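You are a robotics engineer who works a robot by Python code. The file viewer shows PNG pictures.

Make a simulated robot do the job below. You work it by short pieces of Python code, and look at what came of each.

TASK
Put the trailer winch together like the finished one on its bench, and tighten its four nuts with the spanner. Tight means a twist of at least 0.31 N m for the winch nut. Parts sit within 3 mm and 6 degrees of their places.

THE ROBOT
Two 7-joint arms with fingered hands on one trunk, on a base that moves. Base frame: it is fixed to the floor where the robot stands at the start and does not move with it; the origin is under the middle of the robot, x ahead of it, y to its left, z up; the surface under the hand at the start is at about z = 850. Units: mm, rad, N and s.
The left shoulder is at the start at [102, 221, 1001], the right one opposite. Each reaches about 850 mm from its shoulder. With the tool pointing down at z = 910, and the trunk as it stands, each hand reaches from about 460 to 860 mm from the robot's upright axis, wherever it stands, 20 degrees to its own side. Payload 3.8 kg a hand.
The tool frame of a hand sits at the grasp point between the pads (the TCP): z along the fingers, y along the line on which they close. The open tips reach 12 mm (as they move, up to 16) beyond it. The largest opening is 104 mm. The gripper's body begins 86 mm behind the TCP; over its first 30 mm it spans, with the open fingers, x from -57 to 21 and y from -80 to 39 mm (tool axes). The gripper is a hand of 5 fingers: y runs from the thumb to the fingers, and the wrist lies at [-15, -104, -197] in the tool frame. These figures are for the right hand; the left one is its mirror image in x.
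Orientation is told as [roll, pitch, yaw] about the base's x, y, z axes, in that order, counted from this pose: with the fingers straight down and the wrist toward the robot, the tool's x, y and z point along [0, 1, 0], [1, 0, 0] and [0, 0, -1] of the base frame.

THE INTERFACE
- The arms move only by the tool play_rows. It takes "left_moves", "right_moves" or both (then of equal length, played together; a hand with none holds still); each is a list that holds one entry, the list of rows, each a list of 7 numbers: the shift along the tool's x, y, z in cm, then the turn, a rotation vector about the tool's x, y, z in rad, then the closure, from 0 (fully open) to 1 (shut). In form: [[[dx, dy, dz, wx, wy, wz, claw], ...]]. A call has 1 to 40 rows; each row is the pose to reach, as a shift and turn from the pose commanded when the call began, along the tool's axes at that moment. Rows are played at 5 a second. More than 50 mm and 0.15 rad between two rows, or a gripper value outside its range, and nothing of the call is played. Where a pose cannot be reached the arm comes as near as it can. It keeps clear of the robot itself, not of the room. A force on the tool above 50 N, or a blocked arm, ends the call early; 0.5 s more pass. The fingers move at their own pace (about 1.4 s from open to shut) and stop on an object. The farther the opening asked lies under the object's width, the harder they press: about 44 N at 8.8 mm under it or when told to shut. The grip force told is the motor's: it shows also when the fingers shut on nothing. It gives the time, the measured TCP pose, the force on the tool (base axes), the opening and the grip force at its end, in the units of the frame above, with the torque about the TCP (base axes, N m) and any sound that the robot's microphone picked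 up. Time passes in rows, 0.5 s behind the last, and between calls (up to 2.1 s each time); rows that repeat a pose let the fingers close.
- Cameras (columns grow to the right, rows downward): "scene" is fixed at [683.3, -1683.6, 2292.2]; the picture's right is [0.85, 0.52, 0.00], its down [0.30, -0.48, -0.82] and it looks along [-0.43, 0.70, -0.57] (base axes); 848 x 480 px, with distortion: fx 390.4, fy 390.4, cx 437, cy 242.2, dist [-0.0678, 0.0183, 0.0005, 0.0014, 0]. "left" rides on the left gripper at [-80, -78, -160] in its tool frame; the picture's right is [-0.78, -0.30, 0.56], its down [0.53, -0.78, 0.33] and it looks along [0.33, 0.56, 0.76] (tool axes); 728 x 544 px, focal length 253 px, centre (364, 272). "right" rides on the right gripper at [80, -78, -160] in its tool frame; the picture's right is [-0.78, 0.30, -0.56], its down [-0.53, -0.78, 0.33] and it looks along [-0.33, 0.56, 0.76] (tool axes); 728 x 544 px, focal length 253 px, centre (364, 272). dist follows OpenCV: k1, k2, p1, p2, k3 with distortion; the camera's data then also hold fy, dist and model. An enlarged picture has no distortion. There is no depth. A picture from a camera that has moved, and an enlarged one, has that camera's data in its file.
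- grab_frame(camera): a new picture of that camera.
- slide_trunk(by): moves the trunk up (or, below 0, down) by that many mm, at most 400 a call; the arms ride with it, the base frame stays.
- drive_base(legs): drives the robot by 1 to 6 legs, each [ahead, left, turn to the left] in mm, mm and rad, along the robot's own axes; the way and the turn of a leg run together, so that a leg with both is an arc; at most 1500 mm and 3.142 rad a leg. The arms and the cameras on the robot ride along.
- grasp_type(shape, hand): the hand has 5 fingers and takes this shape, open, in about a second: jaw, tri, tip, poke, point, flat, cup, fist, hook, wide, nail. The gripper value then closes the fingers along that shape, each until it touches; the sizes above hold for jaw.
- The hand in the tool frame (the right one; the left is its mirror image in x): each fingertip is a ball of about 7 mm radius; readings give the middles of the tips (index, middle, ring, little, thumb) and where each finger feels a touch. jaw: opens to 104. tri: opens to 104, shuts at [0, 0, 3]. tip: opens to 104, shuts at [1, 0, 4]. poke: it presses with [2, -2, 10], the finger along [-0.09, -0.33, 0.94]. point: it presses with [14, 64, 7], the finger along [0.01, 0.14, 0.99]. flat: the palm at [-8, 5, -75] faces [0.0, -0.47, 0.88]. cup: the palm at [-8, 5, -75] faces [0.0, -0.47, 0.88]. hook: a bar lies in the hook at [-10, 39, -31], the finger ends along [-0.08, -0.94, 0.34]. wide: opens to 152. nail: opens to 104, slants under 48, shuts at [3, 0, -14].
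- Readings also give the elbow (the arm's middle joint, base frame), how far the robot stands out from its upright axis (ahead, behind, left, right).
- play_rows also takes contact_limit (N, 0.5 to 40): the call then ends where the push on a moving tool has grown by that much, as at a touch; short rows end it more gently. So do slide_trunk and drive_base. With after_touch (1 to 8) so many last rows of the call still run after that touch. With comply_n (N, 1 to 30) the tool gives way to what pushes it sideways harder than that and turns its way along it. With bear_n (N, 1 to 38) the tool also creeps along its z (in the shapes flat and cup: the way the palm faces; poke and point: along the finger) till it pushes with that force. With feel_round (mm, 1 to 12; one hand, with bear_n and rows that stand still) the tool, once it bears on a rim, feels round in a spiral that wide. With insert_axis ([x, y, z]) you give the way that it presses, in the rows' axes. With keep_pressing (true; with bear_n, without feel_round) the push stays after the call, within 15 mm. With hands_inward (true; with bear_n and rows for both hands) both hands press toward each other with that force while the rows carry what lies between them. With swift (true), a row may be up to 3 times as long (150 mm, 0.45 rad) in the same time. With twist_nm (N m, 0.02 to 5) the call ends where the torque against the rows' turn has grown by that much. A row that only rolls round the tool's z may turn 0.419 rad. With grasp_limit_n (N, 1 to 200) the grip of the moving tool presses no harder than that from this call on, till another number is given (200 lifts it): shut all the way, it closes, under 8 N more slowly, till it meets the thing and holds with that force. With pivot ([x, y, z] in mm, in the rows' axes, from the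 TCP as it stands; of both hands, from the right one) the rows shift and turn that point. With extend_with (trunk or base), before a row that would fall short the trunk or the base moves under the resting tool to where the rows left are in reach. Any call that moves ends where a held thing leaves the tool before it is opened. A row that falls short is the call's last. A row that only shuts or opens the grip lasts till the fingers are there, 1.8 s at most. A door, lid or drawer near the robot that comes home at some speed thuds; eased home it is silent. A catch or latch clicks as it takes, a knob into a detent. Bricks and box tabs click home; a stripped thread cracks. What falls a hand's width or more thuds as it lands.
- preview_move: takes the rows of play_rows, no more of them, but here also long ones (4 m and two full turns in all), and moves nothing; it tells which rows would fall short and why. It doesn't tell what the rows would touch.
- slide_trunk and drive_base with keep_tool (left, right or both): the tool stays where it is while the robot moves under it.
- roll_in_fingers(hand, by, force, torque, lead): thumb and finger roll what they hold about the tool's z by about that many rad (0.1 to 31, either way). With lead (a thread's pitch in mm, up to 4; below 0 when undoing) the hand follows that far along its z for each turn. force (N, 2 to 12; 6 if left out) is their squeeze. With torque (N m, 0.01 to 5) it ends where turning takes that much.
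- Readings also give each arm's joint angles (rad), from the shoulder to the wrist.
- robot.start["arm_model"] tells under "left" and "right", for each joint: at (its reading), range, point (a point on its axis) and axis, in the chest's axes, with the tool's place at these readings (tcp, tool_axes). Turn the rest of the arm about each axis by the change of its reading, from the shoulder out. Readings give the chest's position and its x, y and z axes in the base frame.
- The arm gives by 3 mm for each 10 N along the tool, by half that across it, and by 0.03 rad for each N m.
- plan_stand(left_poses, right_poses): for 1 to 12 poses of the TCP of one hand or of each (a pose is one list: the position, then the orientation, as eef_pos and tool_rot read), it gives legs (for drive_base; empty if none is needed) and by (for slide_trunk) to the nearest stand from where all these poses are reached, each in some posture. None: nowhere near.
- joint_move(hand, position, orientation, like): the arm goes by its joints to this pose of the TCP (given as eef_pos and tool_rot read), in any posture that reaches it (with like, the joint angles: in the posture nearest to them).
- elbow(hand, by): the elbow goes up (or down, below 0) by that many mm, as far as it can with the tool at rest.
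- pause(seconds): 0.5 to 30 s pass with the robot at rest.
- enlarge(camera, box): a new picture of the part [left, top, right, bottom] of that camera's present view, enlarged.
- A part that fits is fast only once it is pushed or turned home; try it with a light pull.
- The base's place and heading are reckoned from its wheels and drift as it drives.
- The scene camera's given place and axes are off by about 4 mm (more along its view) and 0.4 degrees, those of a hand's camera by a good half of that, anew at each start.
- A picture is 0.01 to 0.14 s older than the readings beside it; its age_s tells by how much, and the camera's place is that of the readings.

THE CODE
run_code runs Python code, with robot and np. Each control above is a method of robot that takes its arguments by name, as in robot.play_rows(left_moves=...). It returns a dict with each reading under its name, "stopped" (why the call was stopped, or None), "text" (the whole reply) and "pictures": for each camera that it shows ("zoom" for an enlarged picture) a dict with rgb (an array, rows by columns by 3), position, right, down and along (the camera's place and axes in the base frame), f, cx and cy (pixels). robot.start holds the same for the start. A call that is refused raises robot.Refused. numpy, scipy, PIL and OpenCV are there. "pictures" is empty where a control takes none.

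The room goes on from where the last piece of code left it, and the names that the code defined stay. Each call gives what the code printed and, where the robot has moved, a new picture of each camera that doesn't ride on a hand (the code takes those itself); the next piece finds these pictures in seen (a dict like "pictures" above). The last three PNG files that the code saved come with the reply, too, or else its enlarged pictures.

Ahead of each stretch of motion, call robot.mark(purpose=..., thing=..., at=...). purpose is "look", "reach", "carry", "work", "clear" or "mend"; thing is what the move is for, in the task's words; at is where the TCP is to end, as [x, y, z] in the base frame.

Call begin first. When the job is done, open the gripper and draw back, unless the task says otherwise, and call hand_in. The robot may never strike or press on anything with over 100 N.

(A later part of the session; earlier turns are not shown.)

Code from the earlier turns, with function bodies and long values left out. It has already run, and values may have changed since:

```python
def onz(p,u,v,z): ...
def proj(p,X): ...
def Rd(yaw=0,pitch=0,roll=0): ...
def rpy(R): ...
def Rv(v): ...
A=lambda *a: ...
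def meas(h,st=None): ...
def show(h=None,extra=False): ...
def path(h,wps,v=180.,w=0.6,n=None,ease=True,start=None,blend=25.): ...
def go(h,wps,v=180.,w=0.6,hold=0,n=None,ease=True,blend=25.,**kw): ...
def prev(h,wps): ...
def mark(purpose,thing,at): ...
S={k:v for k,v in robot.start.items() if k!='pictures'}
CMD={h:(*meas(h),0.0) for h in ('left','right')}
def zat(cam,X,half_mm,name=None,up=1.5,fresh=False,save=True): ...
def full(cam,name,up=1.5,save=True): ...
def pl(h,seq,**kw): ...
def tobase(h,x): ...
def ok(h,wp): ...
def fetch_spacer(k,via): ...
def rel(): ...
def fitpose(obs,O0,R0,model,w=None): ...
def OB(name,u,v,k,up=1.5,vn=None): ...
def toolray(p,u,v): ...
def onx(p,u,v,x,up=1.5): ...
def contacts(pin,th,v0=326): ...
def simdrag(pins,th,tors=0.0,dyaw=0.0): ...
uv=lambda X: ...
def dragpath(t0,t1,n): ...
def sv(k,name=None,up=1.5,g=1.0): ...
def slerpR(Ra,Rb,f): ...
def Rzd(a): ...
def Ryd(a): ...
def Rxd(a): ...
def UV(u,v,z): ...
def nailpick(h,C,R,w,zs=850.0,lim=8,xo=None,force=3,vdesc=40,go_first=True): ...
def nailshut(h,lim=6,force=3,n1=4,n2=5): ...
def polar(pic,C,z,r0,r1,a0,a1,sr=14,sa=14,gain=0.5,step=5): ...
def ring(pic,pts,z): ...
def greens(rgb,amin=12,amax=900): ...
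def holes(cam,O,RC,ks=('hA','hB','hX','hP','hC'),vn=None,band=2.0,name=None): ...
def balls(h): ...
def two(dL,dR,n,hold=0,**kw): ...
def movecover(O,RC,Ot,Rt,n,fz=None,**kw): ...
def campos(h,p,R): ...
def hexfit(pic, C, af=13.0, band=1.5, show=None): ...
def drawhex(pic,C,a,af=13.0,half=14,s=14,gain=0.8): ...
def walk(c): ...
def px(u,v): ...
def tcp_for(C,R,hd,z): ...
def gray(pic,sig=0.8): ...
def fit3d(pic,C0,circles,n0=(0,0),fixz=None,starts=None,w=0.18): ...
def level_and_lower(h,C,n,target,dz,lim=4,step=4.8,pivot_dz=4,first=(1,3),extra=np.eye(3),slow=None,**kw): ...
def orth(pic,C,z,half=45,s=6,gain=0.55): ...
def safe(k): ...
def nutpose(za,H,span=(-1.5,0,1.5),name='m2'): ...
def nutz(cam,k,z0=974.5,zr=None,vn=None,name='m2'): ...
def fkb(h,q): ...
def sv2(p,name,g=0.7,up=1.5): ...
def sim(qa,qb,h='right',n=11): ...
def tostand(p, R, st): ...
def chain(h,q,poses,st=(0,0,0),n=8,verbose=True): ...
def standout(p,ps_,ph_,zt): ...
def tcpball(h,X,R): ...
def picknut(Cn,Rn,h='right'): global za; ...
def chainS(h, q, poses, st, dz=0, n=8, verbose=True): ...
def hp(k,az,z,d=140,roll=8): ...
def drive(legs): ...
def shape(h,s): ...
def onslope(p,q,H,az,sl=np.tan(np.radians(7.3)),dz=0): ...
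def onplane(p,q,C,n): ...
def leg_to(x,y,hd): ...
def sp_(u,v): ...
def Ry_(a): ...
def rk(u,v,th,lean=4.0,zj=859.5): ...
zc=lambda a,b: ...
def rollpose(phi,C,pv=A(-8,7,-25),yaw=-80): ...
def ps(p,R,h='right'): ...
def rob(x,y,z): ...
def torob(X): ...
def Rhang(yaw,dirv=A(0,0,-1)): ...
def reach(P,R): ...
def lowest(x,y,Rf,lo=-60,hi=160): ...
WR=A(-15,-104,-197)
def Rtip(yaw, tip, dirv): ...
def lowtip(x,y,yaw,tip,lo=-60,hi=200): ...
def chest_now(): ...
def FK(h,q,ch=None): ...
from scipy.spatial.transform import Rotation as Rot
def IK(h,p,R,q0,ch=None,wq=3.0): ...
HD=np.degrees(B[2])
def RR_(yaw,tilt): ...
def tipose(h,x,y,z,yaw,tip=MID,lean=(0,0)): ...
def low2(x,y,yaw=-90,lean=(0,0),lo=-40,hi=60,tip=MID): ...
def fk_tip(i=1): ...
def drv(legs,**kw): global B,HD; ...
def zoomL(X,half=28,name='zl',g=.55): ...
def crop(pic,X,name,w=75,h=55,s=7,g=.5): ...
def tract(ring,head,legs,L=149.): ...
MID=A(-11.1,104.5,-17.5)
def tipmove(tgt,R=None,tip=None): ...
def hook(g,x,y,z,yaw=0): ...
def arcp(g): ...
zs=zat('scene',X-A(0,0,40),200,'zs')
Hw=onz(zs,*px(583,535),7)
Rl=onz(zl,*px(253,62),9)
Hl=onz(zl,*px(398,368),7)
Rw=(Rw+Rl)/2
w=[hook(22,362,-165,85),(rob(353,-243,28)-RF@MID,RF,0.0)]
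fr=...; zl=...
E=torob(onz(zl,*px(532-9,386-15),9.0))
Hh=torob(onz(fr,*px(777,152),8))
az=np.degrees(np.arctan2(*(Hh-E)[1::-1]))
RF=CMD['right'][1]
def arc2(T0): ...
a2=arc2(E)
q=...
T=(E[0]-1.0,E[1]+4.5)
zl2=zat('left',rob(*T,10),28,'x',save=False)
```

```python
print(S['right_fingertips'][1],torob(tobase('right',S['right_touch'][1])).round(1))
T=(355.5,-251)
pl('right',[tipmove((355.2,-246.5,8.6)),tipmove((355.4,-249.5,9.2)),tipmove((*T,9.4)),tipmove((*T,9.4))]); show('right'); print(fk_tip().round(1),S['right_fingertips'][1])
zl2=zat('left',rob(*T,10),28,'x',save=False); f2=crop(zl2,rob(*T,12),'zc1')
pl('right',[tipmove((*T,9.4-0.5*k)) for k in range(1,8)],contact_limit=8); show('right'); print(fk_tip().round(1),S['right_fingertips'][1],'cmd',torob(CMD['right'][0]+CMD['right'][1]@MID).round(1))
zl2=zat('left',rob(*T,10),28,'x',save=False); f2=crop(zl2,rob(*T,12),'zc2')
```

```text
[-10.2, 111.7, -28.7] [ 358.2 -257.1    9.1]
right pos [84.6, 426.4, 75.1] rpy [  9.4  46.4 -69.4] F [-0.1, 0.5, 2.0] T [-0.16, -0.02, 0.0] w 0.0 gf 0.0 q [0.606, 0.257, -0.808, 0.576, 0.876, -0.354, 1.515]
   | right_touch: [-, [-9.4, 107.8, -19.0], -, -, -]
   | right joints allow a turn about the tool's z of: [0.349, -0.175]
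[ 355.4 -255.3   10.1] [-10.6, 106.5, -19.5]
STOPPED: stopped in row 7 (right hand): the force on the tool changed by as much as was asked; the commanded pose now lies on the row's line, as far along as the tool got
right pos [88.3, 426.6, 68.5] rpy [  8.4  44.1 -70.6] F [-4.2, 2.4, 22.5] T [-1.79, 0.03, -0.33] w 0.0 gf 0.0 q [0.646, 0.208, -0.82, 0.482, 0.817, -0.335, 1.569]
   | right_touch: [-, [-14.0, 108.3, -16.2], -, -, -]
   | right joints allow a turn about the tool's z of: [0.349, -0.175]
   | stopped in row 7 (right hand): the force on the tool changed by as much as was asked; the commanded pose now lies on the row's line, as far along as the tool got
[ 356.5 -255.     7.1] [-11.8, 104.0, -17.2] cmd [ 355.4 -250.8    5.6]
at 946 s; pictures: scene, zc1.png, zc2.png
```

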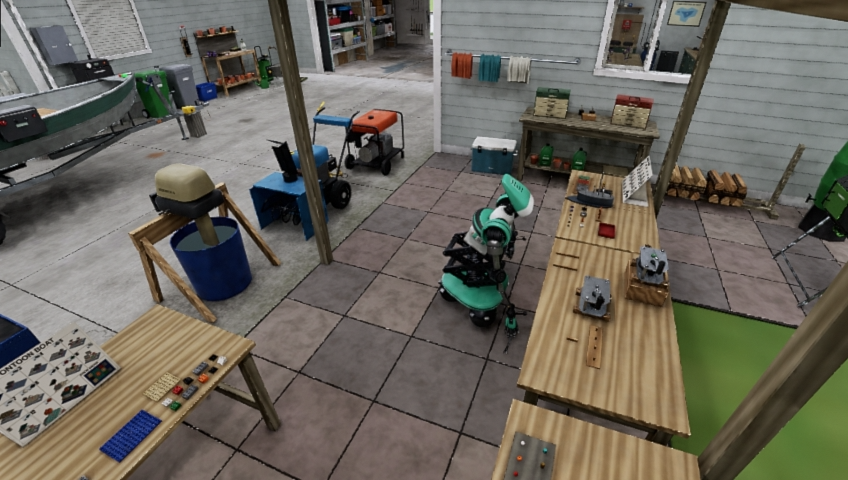

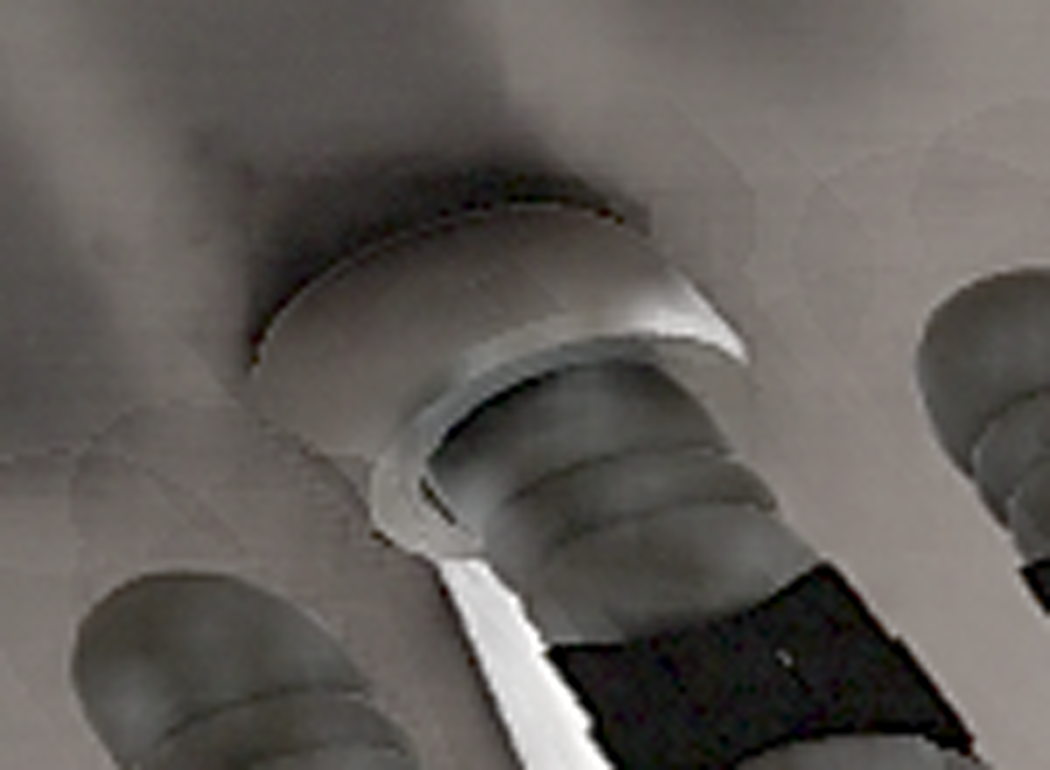

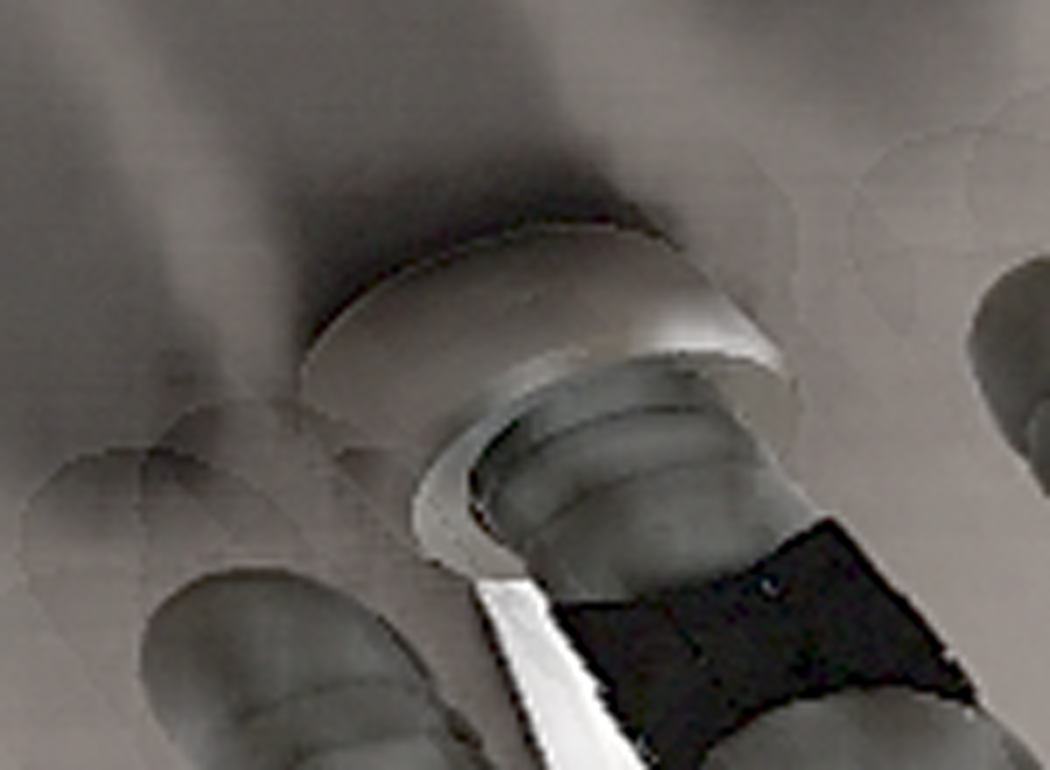

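```python
a2=arc2(A(355.5,-252,9))
mark('mend','spanner from the floor',a2[-1][0])
r=pl('right',a2,swift=True); show('right'); print(fk_tip().round(1),S['right_fingertips'][1],r.get('heard'))
X=tobase('right',MID); fl=full('left','fl'); fr=full('right','fr'); zs=zat('scene',X-A(0,0,140),260,'zs')
```

```text
right pos [101.9, 453.3, 423.1] rpy [175.8  26.3  88.2] F [0.3, 0.4, -1.1] T [0.0, 0.0, 0.01] w 0.0 gf 0.1 q [0.581, 0.246, -0.284, 0.517, 2.311, -1.969, 0.524]
   | right joints allow a turn about the tool's z of: [0.175, -1.047]
[383.1 -59.  357.8] [-10.3, 105.6, -19.9] None
at 949 s; pictures: scene, fl.png, fr.png, zs.png
```

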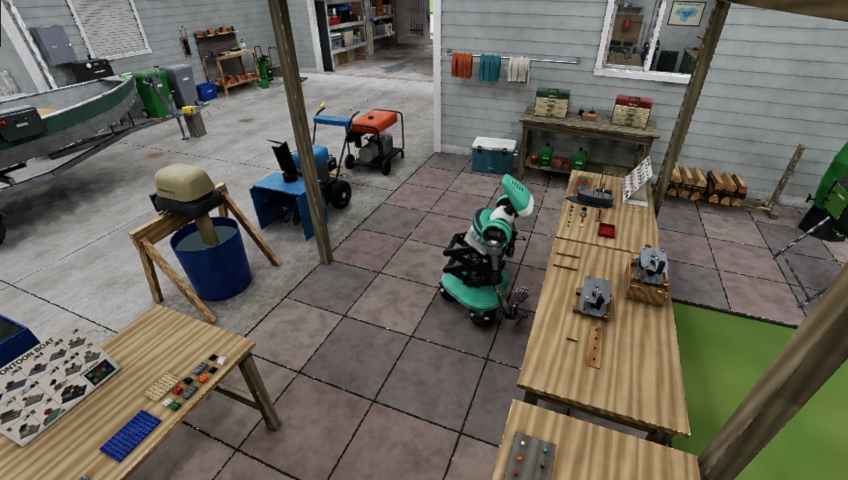

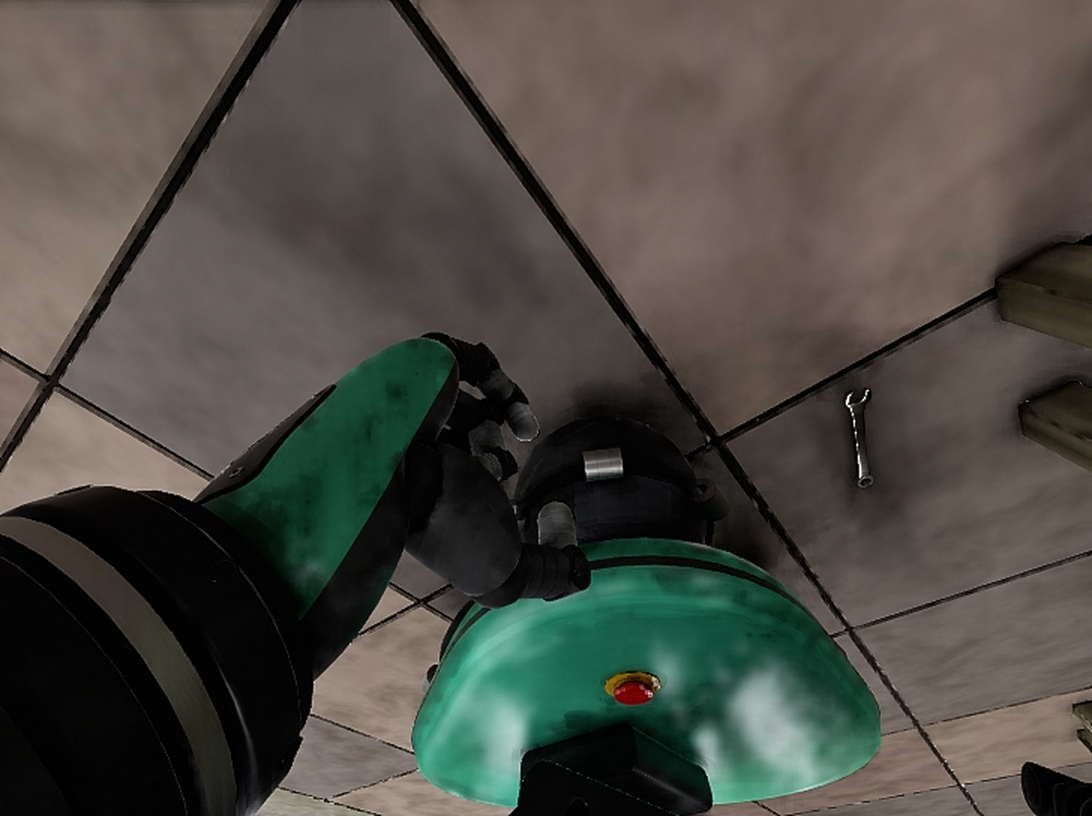

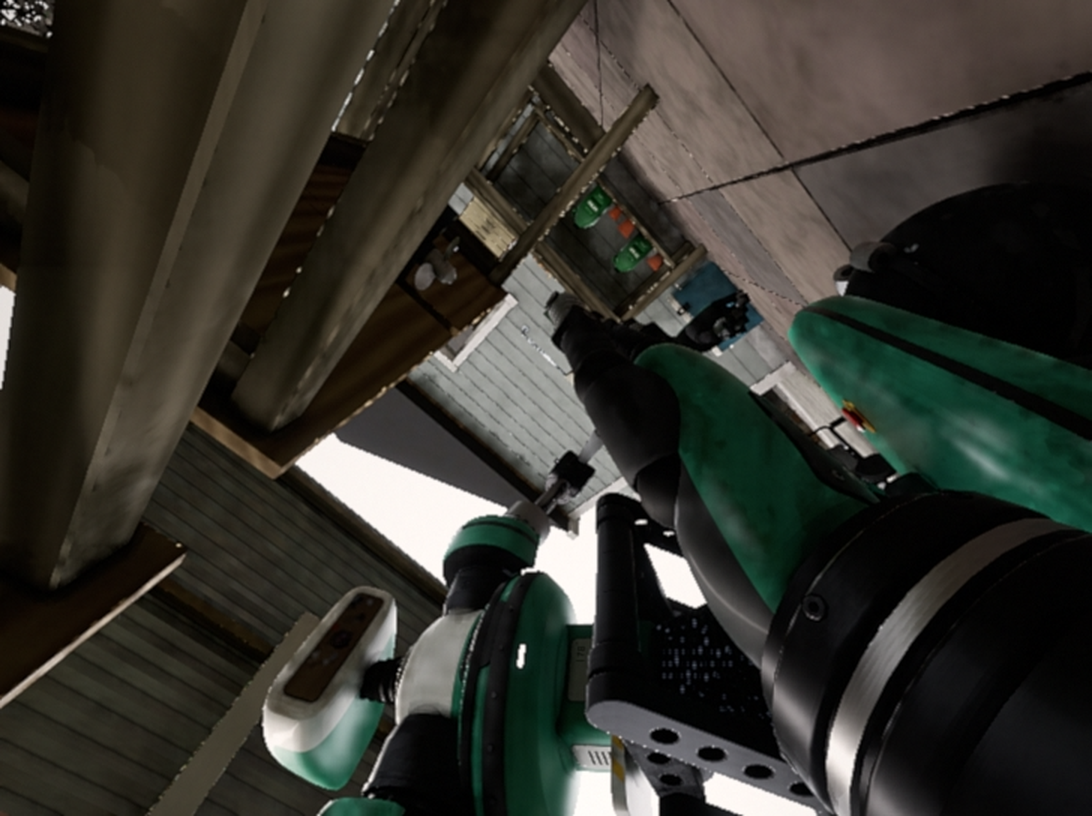

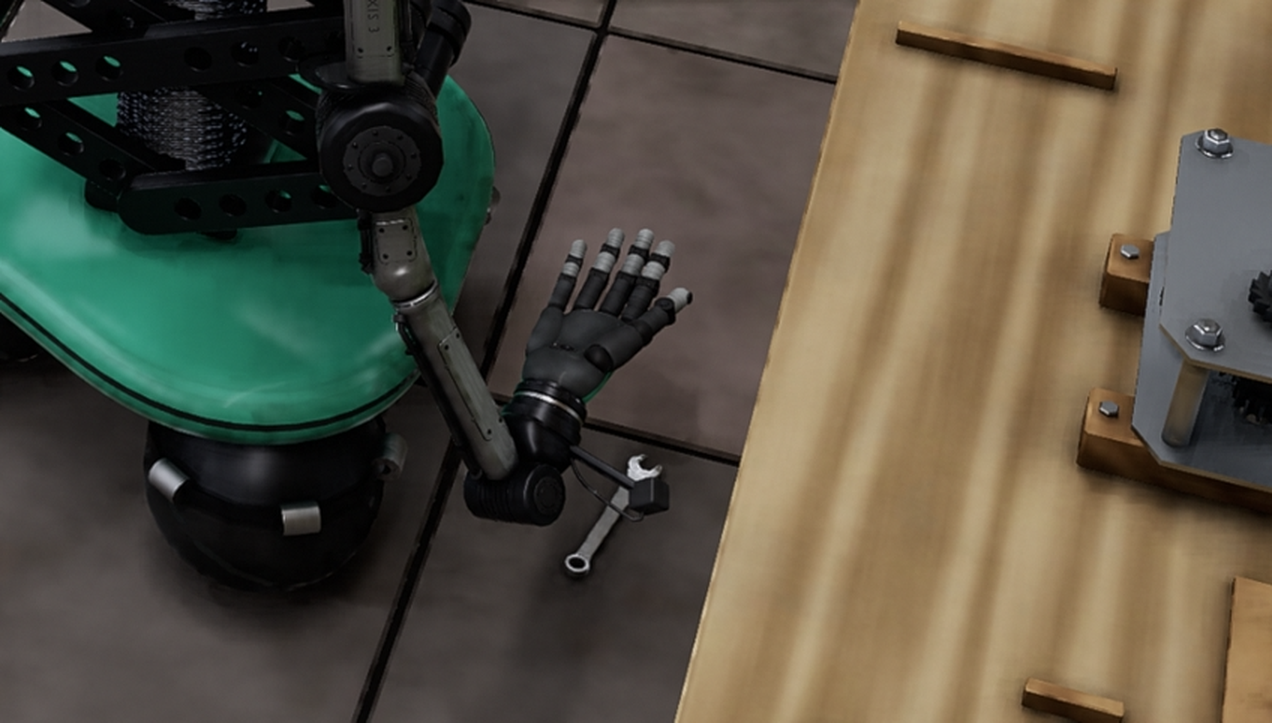

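```python
Rw=onz(fl,*px(865,482),9); Hw=onz(fl,*px(857,400),7); print(torob(Rw).round(1),torob(Hw).round(1))
mark('mend','spanner on the floor',hook(30,370,-200,150)[0])
for g,pos,c in ((80,(378,-80,290),0.33),(55,(374,-130,220),0.66),(30,(370,-200,160),1.0)):
    p,R,_=hook(g,*pos); go('right',[(p,R,c)],n=5,ease=False); print(c,S['right_fingertips'],S['right_gripper_width'])
zs=zat('scene',tobase('right',(0,30,-40)),130,'zs'); zl=zoomL(tobase('right',(0,30,-40)),110)
```

```text
[ 376.1 -103.6    9. ] [407.7  44.7   7. ]
0.33 [[11.0, 93.8, -20.7], [-10.3, 105.6, -19.9], [-31.9, 98.4, -23.9], [-55.1, 75.8, -37.1], [39.5, 57.1, -47.4]] 0.0
0.66 [[11.4, 93.8, -21.1], [-10.3, 105.6, -19.9], [-31.9, 98.4, -23.9], [-55.1, 75.8, -37.1], [39.5, 57.1, -47.4]] 0.0
1.0 [[11.6, 93.0, -20.2], [-10.3, 105.6, -19.9], [-31.9, 98.4, -23.9], [-55.1, 75.8, -37.1], [39.5, 57.1, -47.4]] 0.0
at 953 s; pictures: scene, zs.png, zl.png
```

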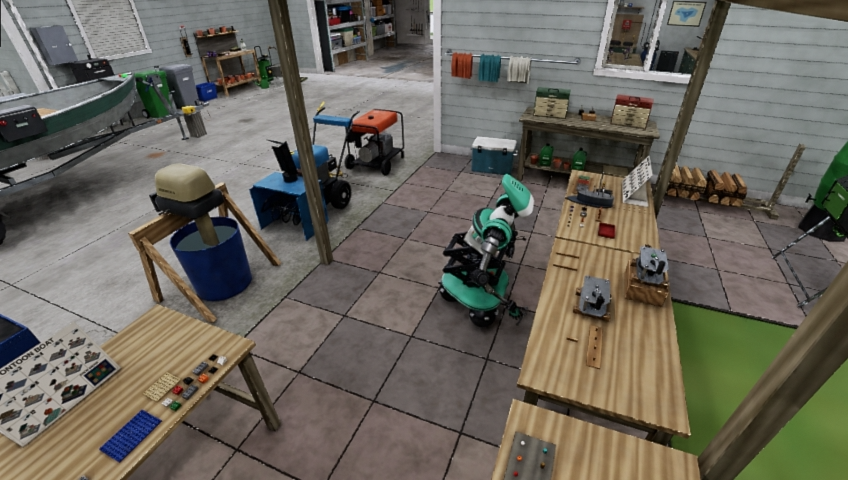

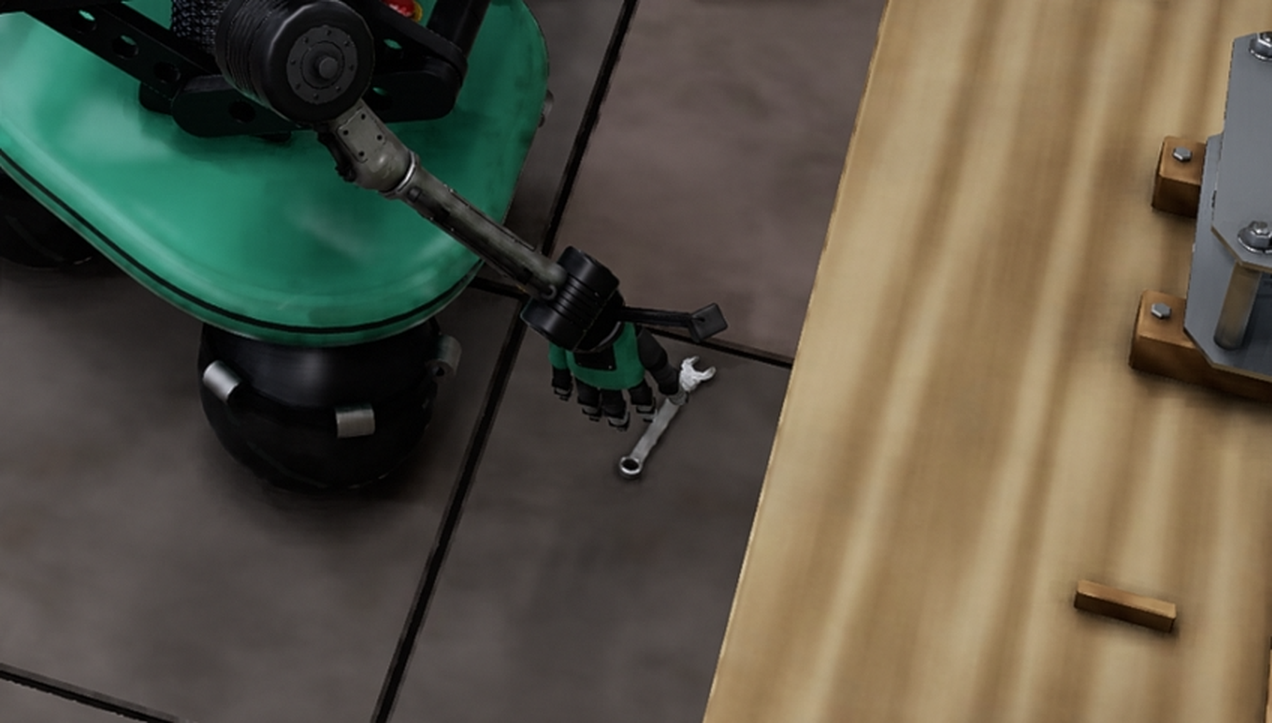

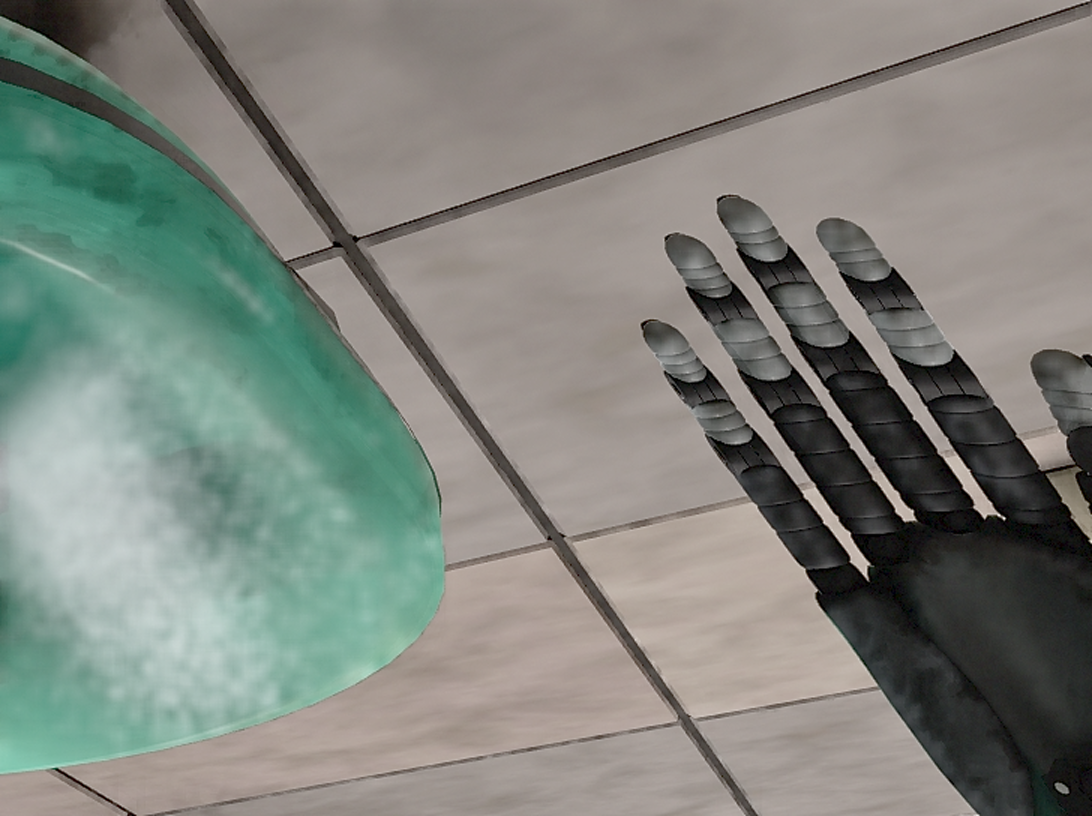

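```python
for q in ((996,279),(1001,320),(1018,405),(1023,437)): X=onz(fl,*px(*q),2); print(q,torob(X).round(),uv(X).round())
fr=full('right','fr')
MID=A(-10.5,105.3,-19.3)
RFr=Rzd(-HD)@RF; print('seat tool axes in robot frame',RFr.round(2),'wrist dir',(RFr@(WR-MID)).round())
def seatR(yaw,side=0,fw=0):
    # flat hand, wrist straight above the middle tip, then leaned (deg) so that the wrist goes to robot -x (fw) / +y (side)
    R=Rd(yaw); a=R@(MID-WR); a/=np.linalg.norm(a); b=A(np.tan(np.radians(fw)),-np.tan(np.radians(side)),-1); b/=np.linalg.norm(b); ax=np.cross(a,b); s=np.linalg.norm(ax)
    return Rv(ax/s*np.arctan2(s,a@b))@R
def wallarc(T0,R0,xe,ye,gend=54):
    out=[]
    for g,gs,f in ((0,1.5,0),(0,5,0.01),(4,10,0.07),(13,19,0.24),(25,31,0.49),(37,43,0.73),(47,53,0.91),(52,58,0.98),(54,60,1),(54,60,1)):
        g=g*gend/54; R=Rzd(HD)@Rv(A(0,-np.radians(g),0))@R0
        out.append((rob(T0[0]+(xe-T0[0])*f,T0[1]+(ye-T0[1])*f,8.5+158*np.sin(np.radians(gs)))-R@MID,R,0.0))
    return out
for yaw in (0,-180):
    R0=seatR(yaw,6,2); T0=A(340,-255,7)
    pre=[(rob(355,-250,110)-Rzd(HD)@seatR(-90+(yaw+90)/2,3,4)@MID,Rzd(HD)@seatR(-90+(yaw+90)/2,3,4),0.0),(rob(340,-255,40)-Rzd(HD)@R0@MID,Rzd(HD)@R0,0.0),(rob(*T0)-Rzd(HD)@R0@MID,Rzd(HD)@R0,0.0)]
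    wa=wallarc(T0,R0,555,-260); print(yaw,prev('right',pre+wa).split('\n')[0])
    q=np.array(S['right_joint angles'])
    for p,R,c in path('right',pre,n=8)[:-1]: q,e,ea=IK('right',p,R,q)
    for p,R,c in pre[-1:]+wa[:-1]:
        q,e,ea=IK('right',p,R,q); pts=FK('right',q)[2]; print(q.round(2),round(e,1),'tip',torob(p+R@MID).round(),'wr',torob(pts[5]).round())
```

```text
(996, 279) [567. 103.   2.] [373. 676.]
(1001, 320) [565.  48.   2.] [371. 620.]
(1018, 405) [567. -97.   2.] [372. 476.]
(1023, 437) [ 566. -161.    2.] [371. 412.]
seat tool axes in robot frame [[ 0.99  0.13  0.03]
 [ 0.07 -0.67  0.74]
 [ 0.11 -0.73 -0.68]] wrist dir [-36.  10. 272.]
0 every row is in reach
[ 0.72  0.22 -1.11  0.45  0.66 -0.64  0.54] 0.1 tip [ 340. -255.    7.] wr [ 330. -226.  281.]
[ 0.7   0.27 -1.11  0.56  0.64 -0.68  0.59] 0.0 tip [ 340. -255.   13.] wr [ 330. -226.  286.]
[ 0.68  0.34 -1.12  0.69  0.61 -0.74  0.64] 0.0 tip [ 342. -255.   22.] wr [ 332. -226.  296.]
[ 0.65  0.41 -1.12  0.84  0.51 -0.74  0.76] 0.0 tip [ 355. -255.   36.] wr [ 326. -227.  308.]
[ 0.6   0.49 -1.08  1.    0.3  -0.69  0.93] 0.0 tip [ 392. -256.   60.] wr [ 321. -228.  324.]
[ 0.55  0.5  -1.    1.07  0.01 -0.61  1.13] 0.0 tip [ 445. -257.   90.] wr [ 321. -229.  334.]
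[ 0.51  0.45 -0.89  1.02 -0.37 -0.5   1.37] 0.0 tip [ 497. -259.  116.] wr [ 325. -230.  329.]
[ 0.53  0.37 -0.82  0.89 -0.85 -0.42  1.75] 0.1 tip [ 536. -260.  135.] wr [ 329. -231.  314.]
[ 0.58  0.34 -0.87  0.79 -1.14 -0.43  2.08] 0.1 tip [ 551. -260.  142.] wr [ 329. -231.  303.]
[ 0.6   0.33 -0.91  0.73 -1.25 -0.45  2.22] 0.0 tip [ 555. -260.  145.] wr [ 328. -231.  298.]
-180 right hand would fall short: row 2, 3, 4, 5, 6, 7, 8, 9, 10, 11, 12, 13 (row 2: the arm would meet the robot's body; short by 12.0 mm and 0.105 rad; another posture of the arm reaches the last pose; with extend_with the robot looks for a place from which the rows are in reach)
[ 0.61 -0.08  0.38  0.45 -0.33 -0.24  3.  ] 0.2 tip [ 340. -255.    7.] wr [ 330. -226.  281.]
[ 0.56 -0.1   0.35  0.56 -0.28 -0.29  2.97] 0.0 tip [ 340. -255.   13.] wr [ 331. -226.  286.]
[ 0.5  -0.12  0.33  0.69 -0.23 -0.36  2.93] 0.0 tip [ 342. -255.   22.] wr [ 333. -226.  296.]
[ 0.41 -0.13  0.29  0.84 -0.16 -0.36  2.9 ] 0.0 tip [ 355. -255.   36.] wr [ 327. -226.  308.]
[ 0.32 -0.12  0.22  1.   -0.07 -0.28  2.89] 0.0 tip [ 392. -256.   60.] wr [ 321. -227.  324.]
[ 0.28 -0.08  0.15  1.07 -0.   -0.11  2.92] 0.0 tip [ 445. -257.   90.] wr [ 321. -229.  334.]
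[ 0.31 -0.04  0.1   1.02  0.02  0.11  2.96] 0.0 tip [ 497. -259.  116.] wr [ 325. -230.  329.]
[ 0.37 -0.02  0.08  0.89  0.02  0.35  3.  ] 0.0 tip [ 536. -260.  135.] wr [ 329. -231.  314.]
[ 0.43 -0.01  0.06  0.79  0.04  0.49  3.  ] 0.0 tip [ 551. -260.  142.] wr [ 329. -231.  303.]
[ 0.45 -0.    0.05  0.73  0.06  0.55  3.  ] 0.0 tip [ 555. -260.  145.] wr [ 328. -231.  298.]
at 953 s; pictures: scene, fr.png
```

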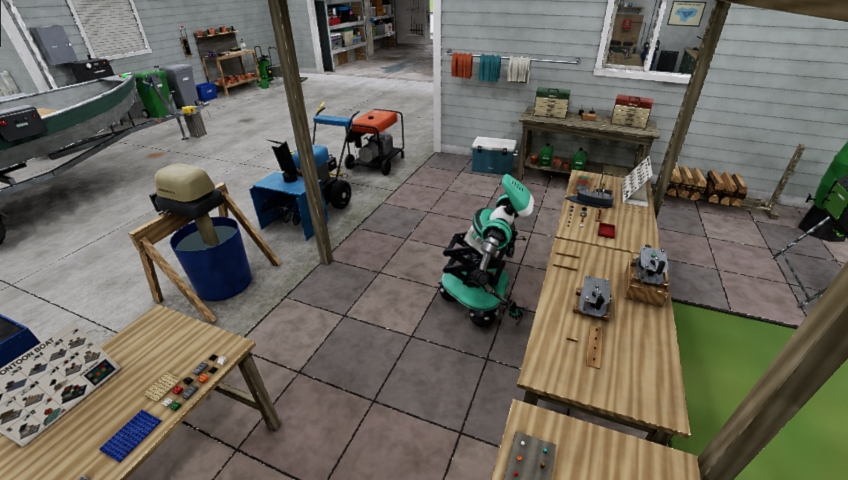

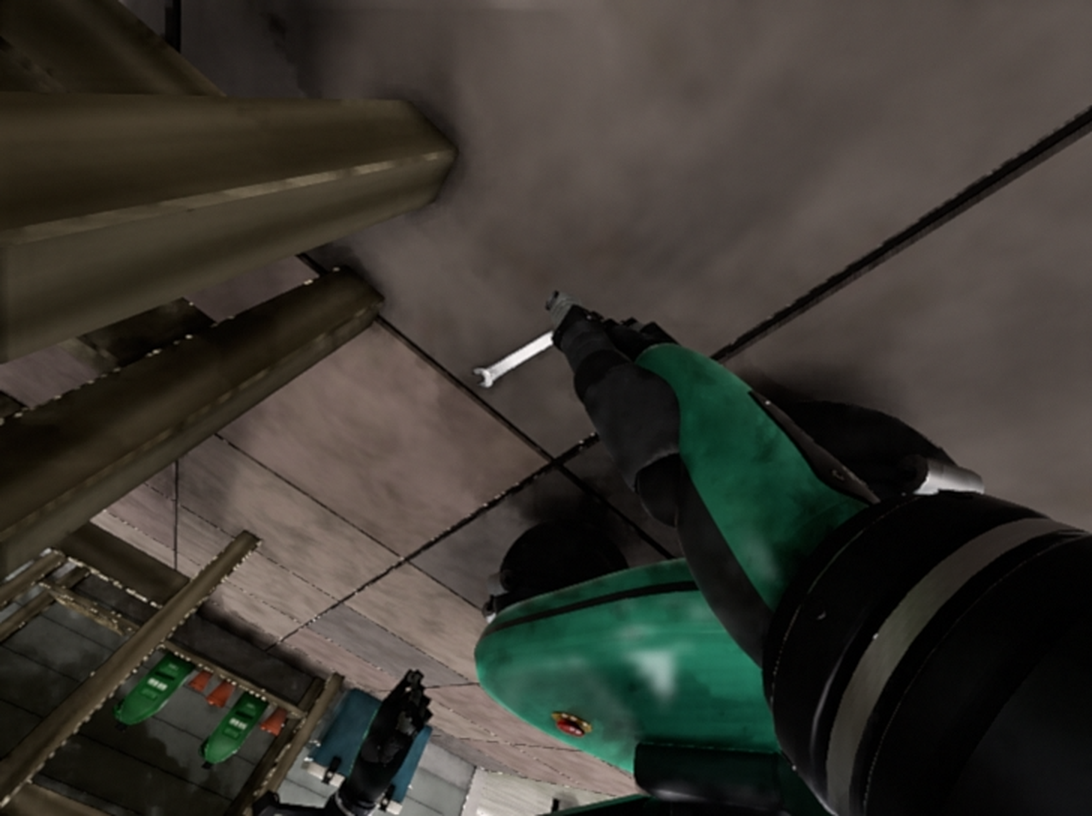

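```python
zl=zoomL(rob(390,-30,5),100)
RS=Rzd(HD)@seatR(0,6,2)
def tm(tgt,R=None): R=RS if R is None else R; return (rob(*tgt)-R@MID,R,0.0)
Rm=Rzd(HD)@seatR(-45,3,6)
w=[tm((352,-245,105),Rm),tm((342,-255,45)),tm((342,-255,28))]
print(torob(onz(fr,*px(484,376),7)).round(1))
if ok('right',w):
    mark('mend','spanner on the floor',w[-1][0])
    go('right',w,v=150,w=0.7); show('right')
    Rr=torob(Rw); Hr=torob(Hw); e=(Hr-Rr)[:2]; e/=np.linalg.norm(e); n=A(e[1],-e[0],0)[:2]; st=Rr[:2]+124*e+25*n; print(st)
    drv([[float(st[0]-342),float(st[1]+255),0.0]]); print(fk_tip().round(1))
    fr=full('right','fr'); zl=zoomL(tobase('right',MID)+UV(-20,-40,-20),80)
```

```text
[406.1  40.1   7. ]
right pos [1.1, 345.1, 91.2] rpy [-10.1  47.2  -0.1] F [-1.2, 0.0, 0.0] T [-0.01, 0.02, -0.01] w 0.0 gf 0.2 q [0.679, 0.389, -1.15, 0.785, 0.609, -0.773, 0.695]
   | right joints allow a turn about the tool's z of: [0.698, -0.349]
[426.411  12.426]
None [-256.1   805.1     0.17] uv [-112.4  837.3] None
Traceback (most recent call last):
  File "code314", line 11, in <module>
    drv([[float(st[0]-342),float(st[1]+255),0.0]]); print(fk_tip().round(1))
                                                          ~~~~~~^^
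  File "code284", line 2, in fk_tip
    def fk_tip(i=1): return torob(tobase('right',np.array(S['right_fingertips'])[i]))
                                  ~~~~~~^^^^^^^^^^^^^^^^^^^^^^^^^^^^^^^^^^^^^^^^^^^^
  File "code37", line 4, in tobase
    p,R=meas(h); return p+R@np.array(x)
        ~~~~^^^
TypeError: 'numpy.ndarray' object is not callable
at 959 s; pictures: scene, zl.png
```

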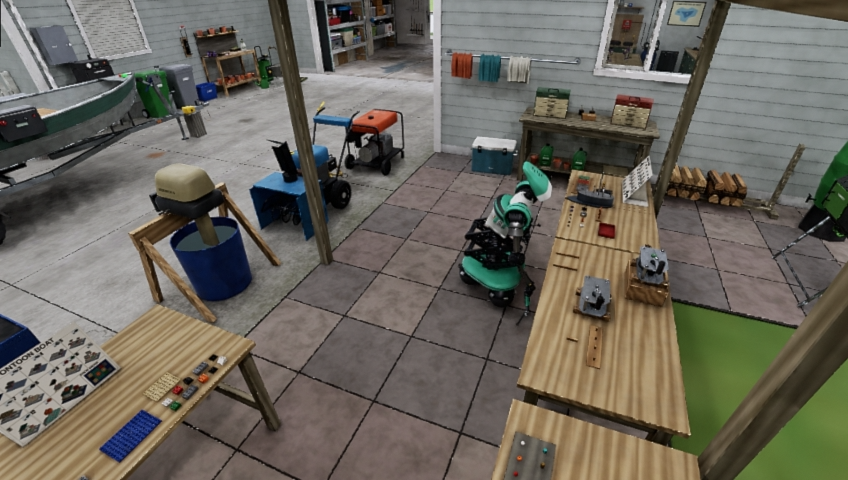

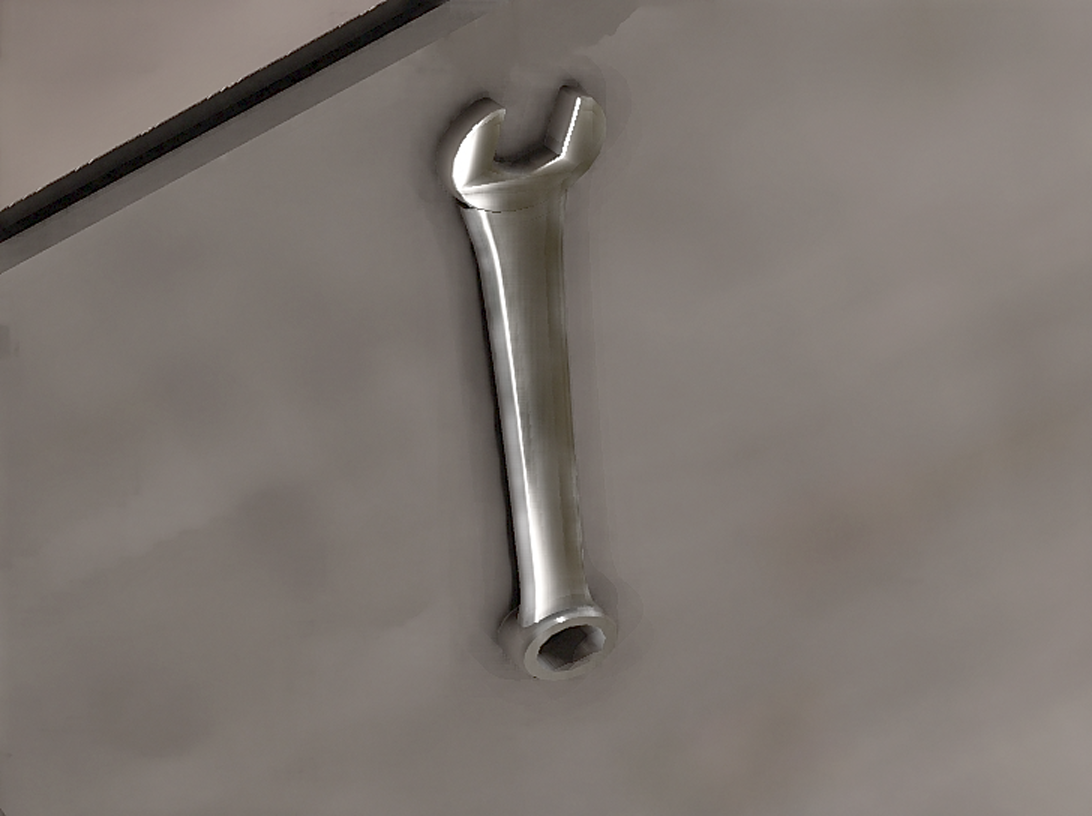

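```python
def Rm(*a):
    a=np.array(a[0] if len(a)==1 else a,float)
    return Rot.from_euler('xyz',a).as_matrix()@np.array([[0,1,0],[1,0,0],[0,0,-1.]])
print(np.abs(meas('right')[1]-CMD['right'][1]).max().round(3),meas('right')[0],CMD['right'][0].round(1),np.degrees(rpy(Rd(20,10,5))).round(2))
print(fk_tip().round(1),torob(CMD['right'][0]+CMD['right'][1]@MID).round(1))
RS=Rzd(HD)@seatR(0,6,2)
Rw=onz(zl,*px(571-9,648-6),9); Hw=onz(zl,*px(530-9,143-6),7); print(torob(Rw).round(1),torob(Hw).round(1))
fr=full('right','fr'); zl=zoomL(tobase('right',MID)+UV(-20,-40,-20),80)
```

```text
0.001 [ 37.  621.5  91.3] [ 37.  622.   91.3] [ 5. 10. 20.]
[ 343.1 -252.    28.7] [ 342.5 -251.8   28.5]
[ 295.  -364.3    9. ] [ 328.5 -213.5    7. ]
at 959 s; pictures: fr.png, zl.png
```

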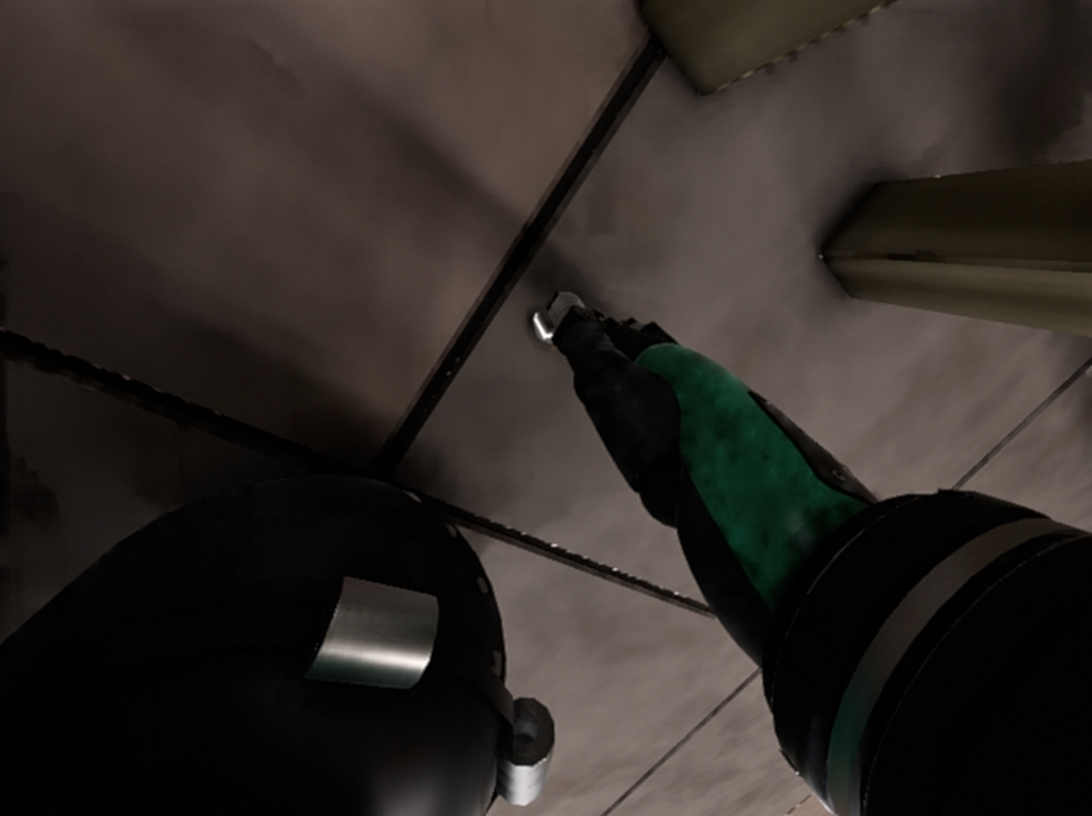

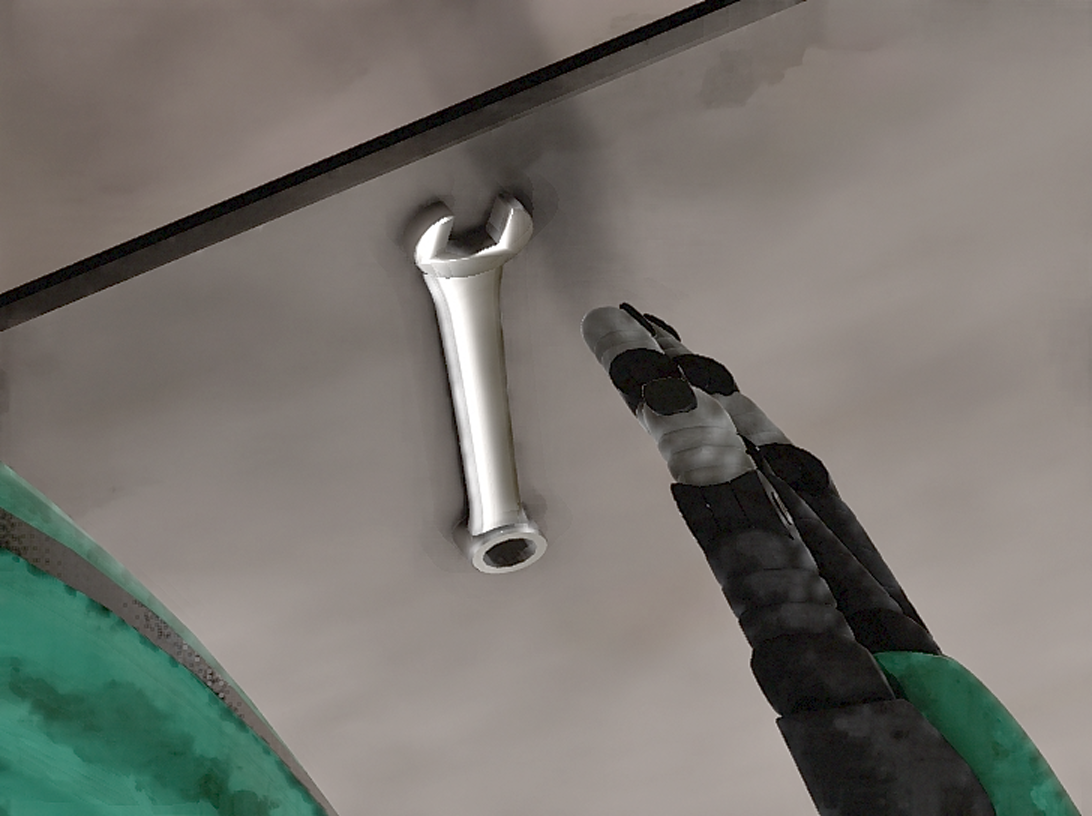

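```python
pl('right',[tm((343,-252,z)) for z in (22,16,12,10,9.3,9.3)],contact_limit=3); show('right'); print(fk_tip().round(1))
Rr=torob(onz(zl,*px(508-9,550-6),9)); print(Rr)
F0_=fk_tip()[:2]; a0=np.arctan2(*(F0_-Rr[:2])[::-1]); pts=[F0_]+[Rr[:2]+124*A(np.cos(a),np.sin(a),0)[:2] for a in np.linspace(a0,np.radians(165),5)[1:]]
legs=[[float(b[0]-a[0]),float(b[1]-a[1]),0.0] for a,b in zip(pts[:-1],pts[1:])]; print(np.round(legs))
mark('mend','spanner on the floor',meas('right')[0]+UV(*(pts[-1]-pts[0]),0))
drv(legs); show('right'); print(fk_tip().round(1))
fr=full('right','fr'); zl=zoomL(tobase('right',MID)+UV(50,-30,-5),100); zs=zat('scene',tobase('right',MID)+UV(60,0,0),200,'zs')
```

```text
right pos [37.8, 621.4, 71.5] rpy [-10.   47.   -0.1] F [-0.6, 0.6, 0.6] T [-0.02, 0.0, 0.0] w 0.0 gf 0.1 q [0.721, 0.26, -1.136, 0.527, 0.663, -0.674, 0.579]
   | right joints allow a turn about the tool's z of: [0.349, -0.175]
[ 343.9 -252.3    8.9]
[ 292.59  -365.078    9.   ]
[[-52.  11.   0.]
 [-52. -12.   0.]
 [-42. -33.   0.]
 [-25. -47.   0.]]
None [-414.1    697.8      0.173] uv [-286.6  759.1] None
right pos [-118.0, 513.0, 71.5] rpy [-10.   47.   -0.1] F [0.2, 1.2, -0.2] T [-0.02, -0.03, 0.03] w 0.0 gf 0.1 q [0.721, 0.262, -1.136, 0.529, 0.663, -0.674, 0.579]
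[ 345.8 -255.4    9. ]
at 965 s; pictures: scene, fr.png, zl.png, zs.png
```

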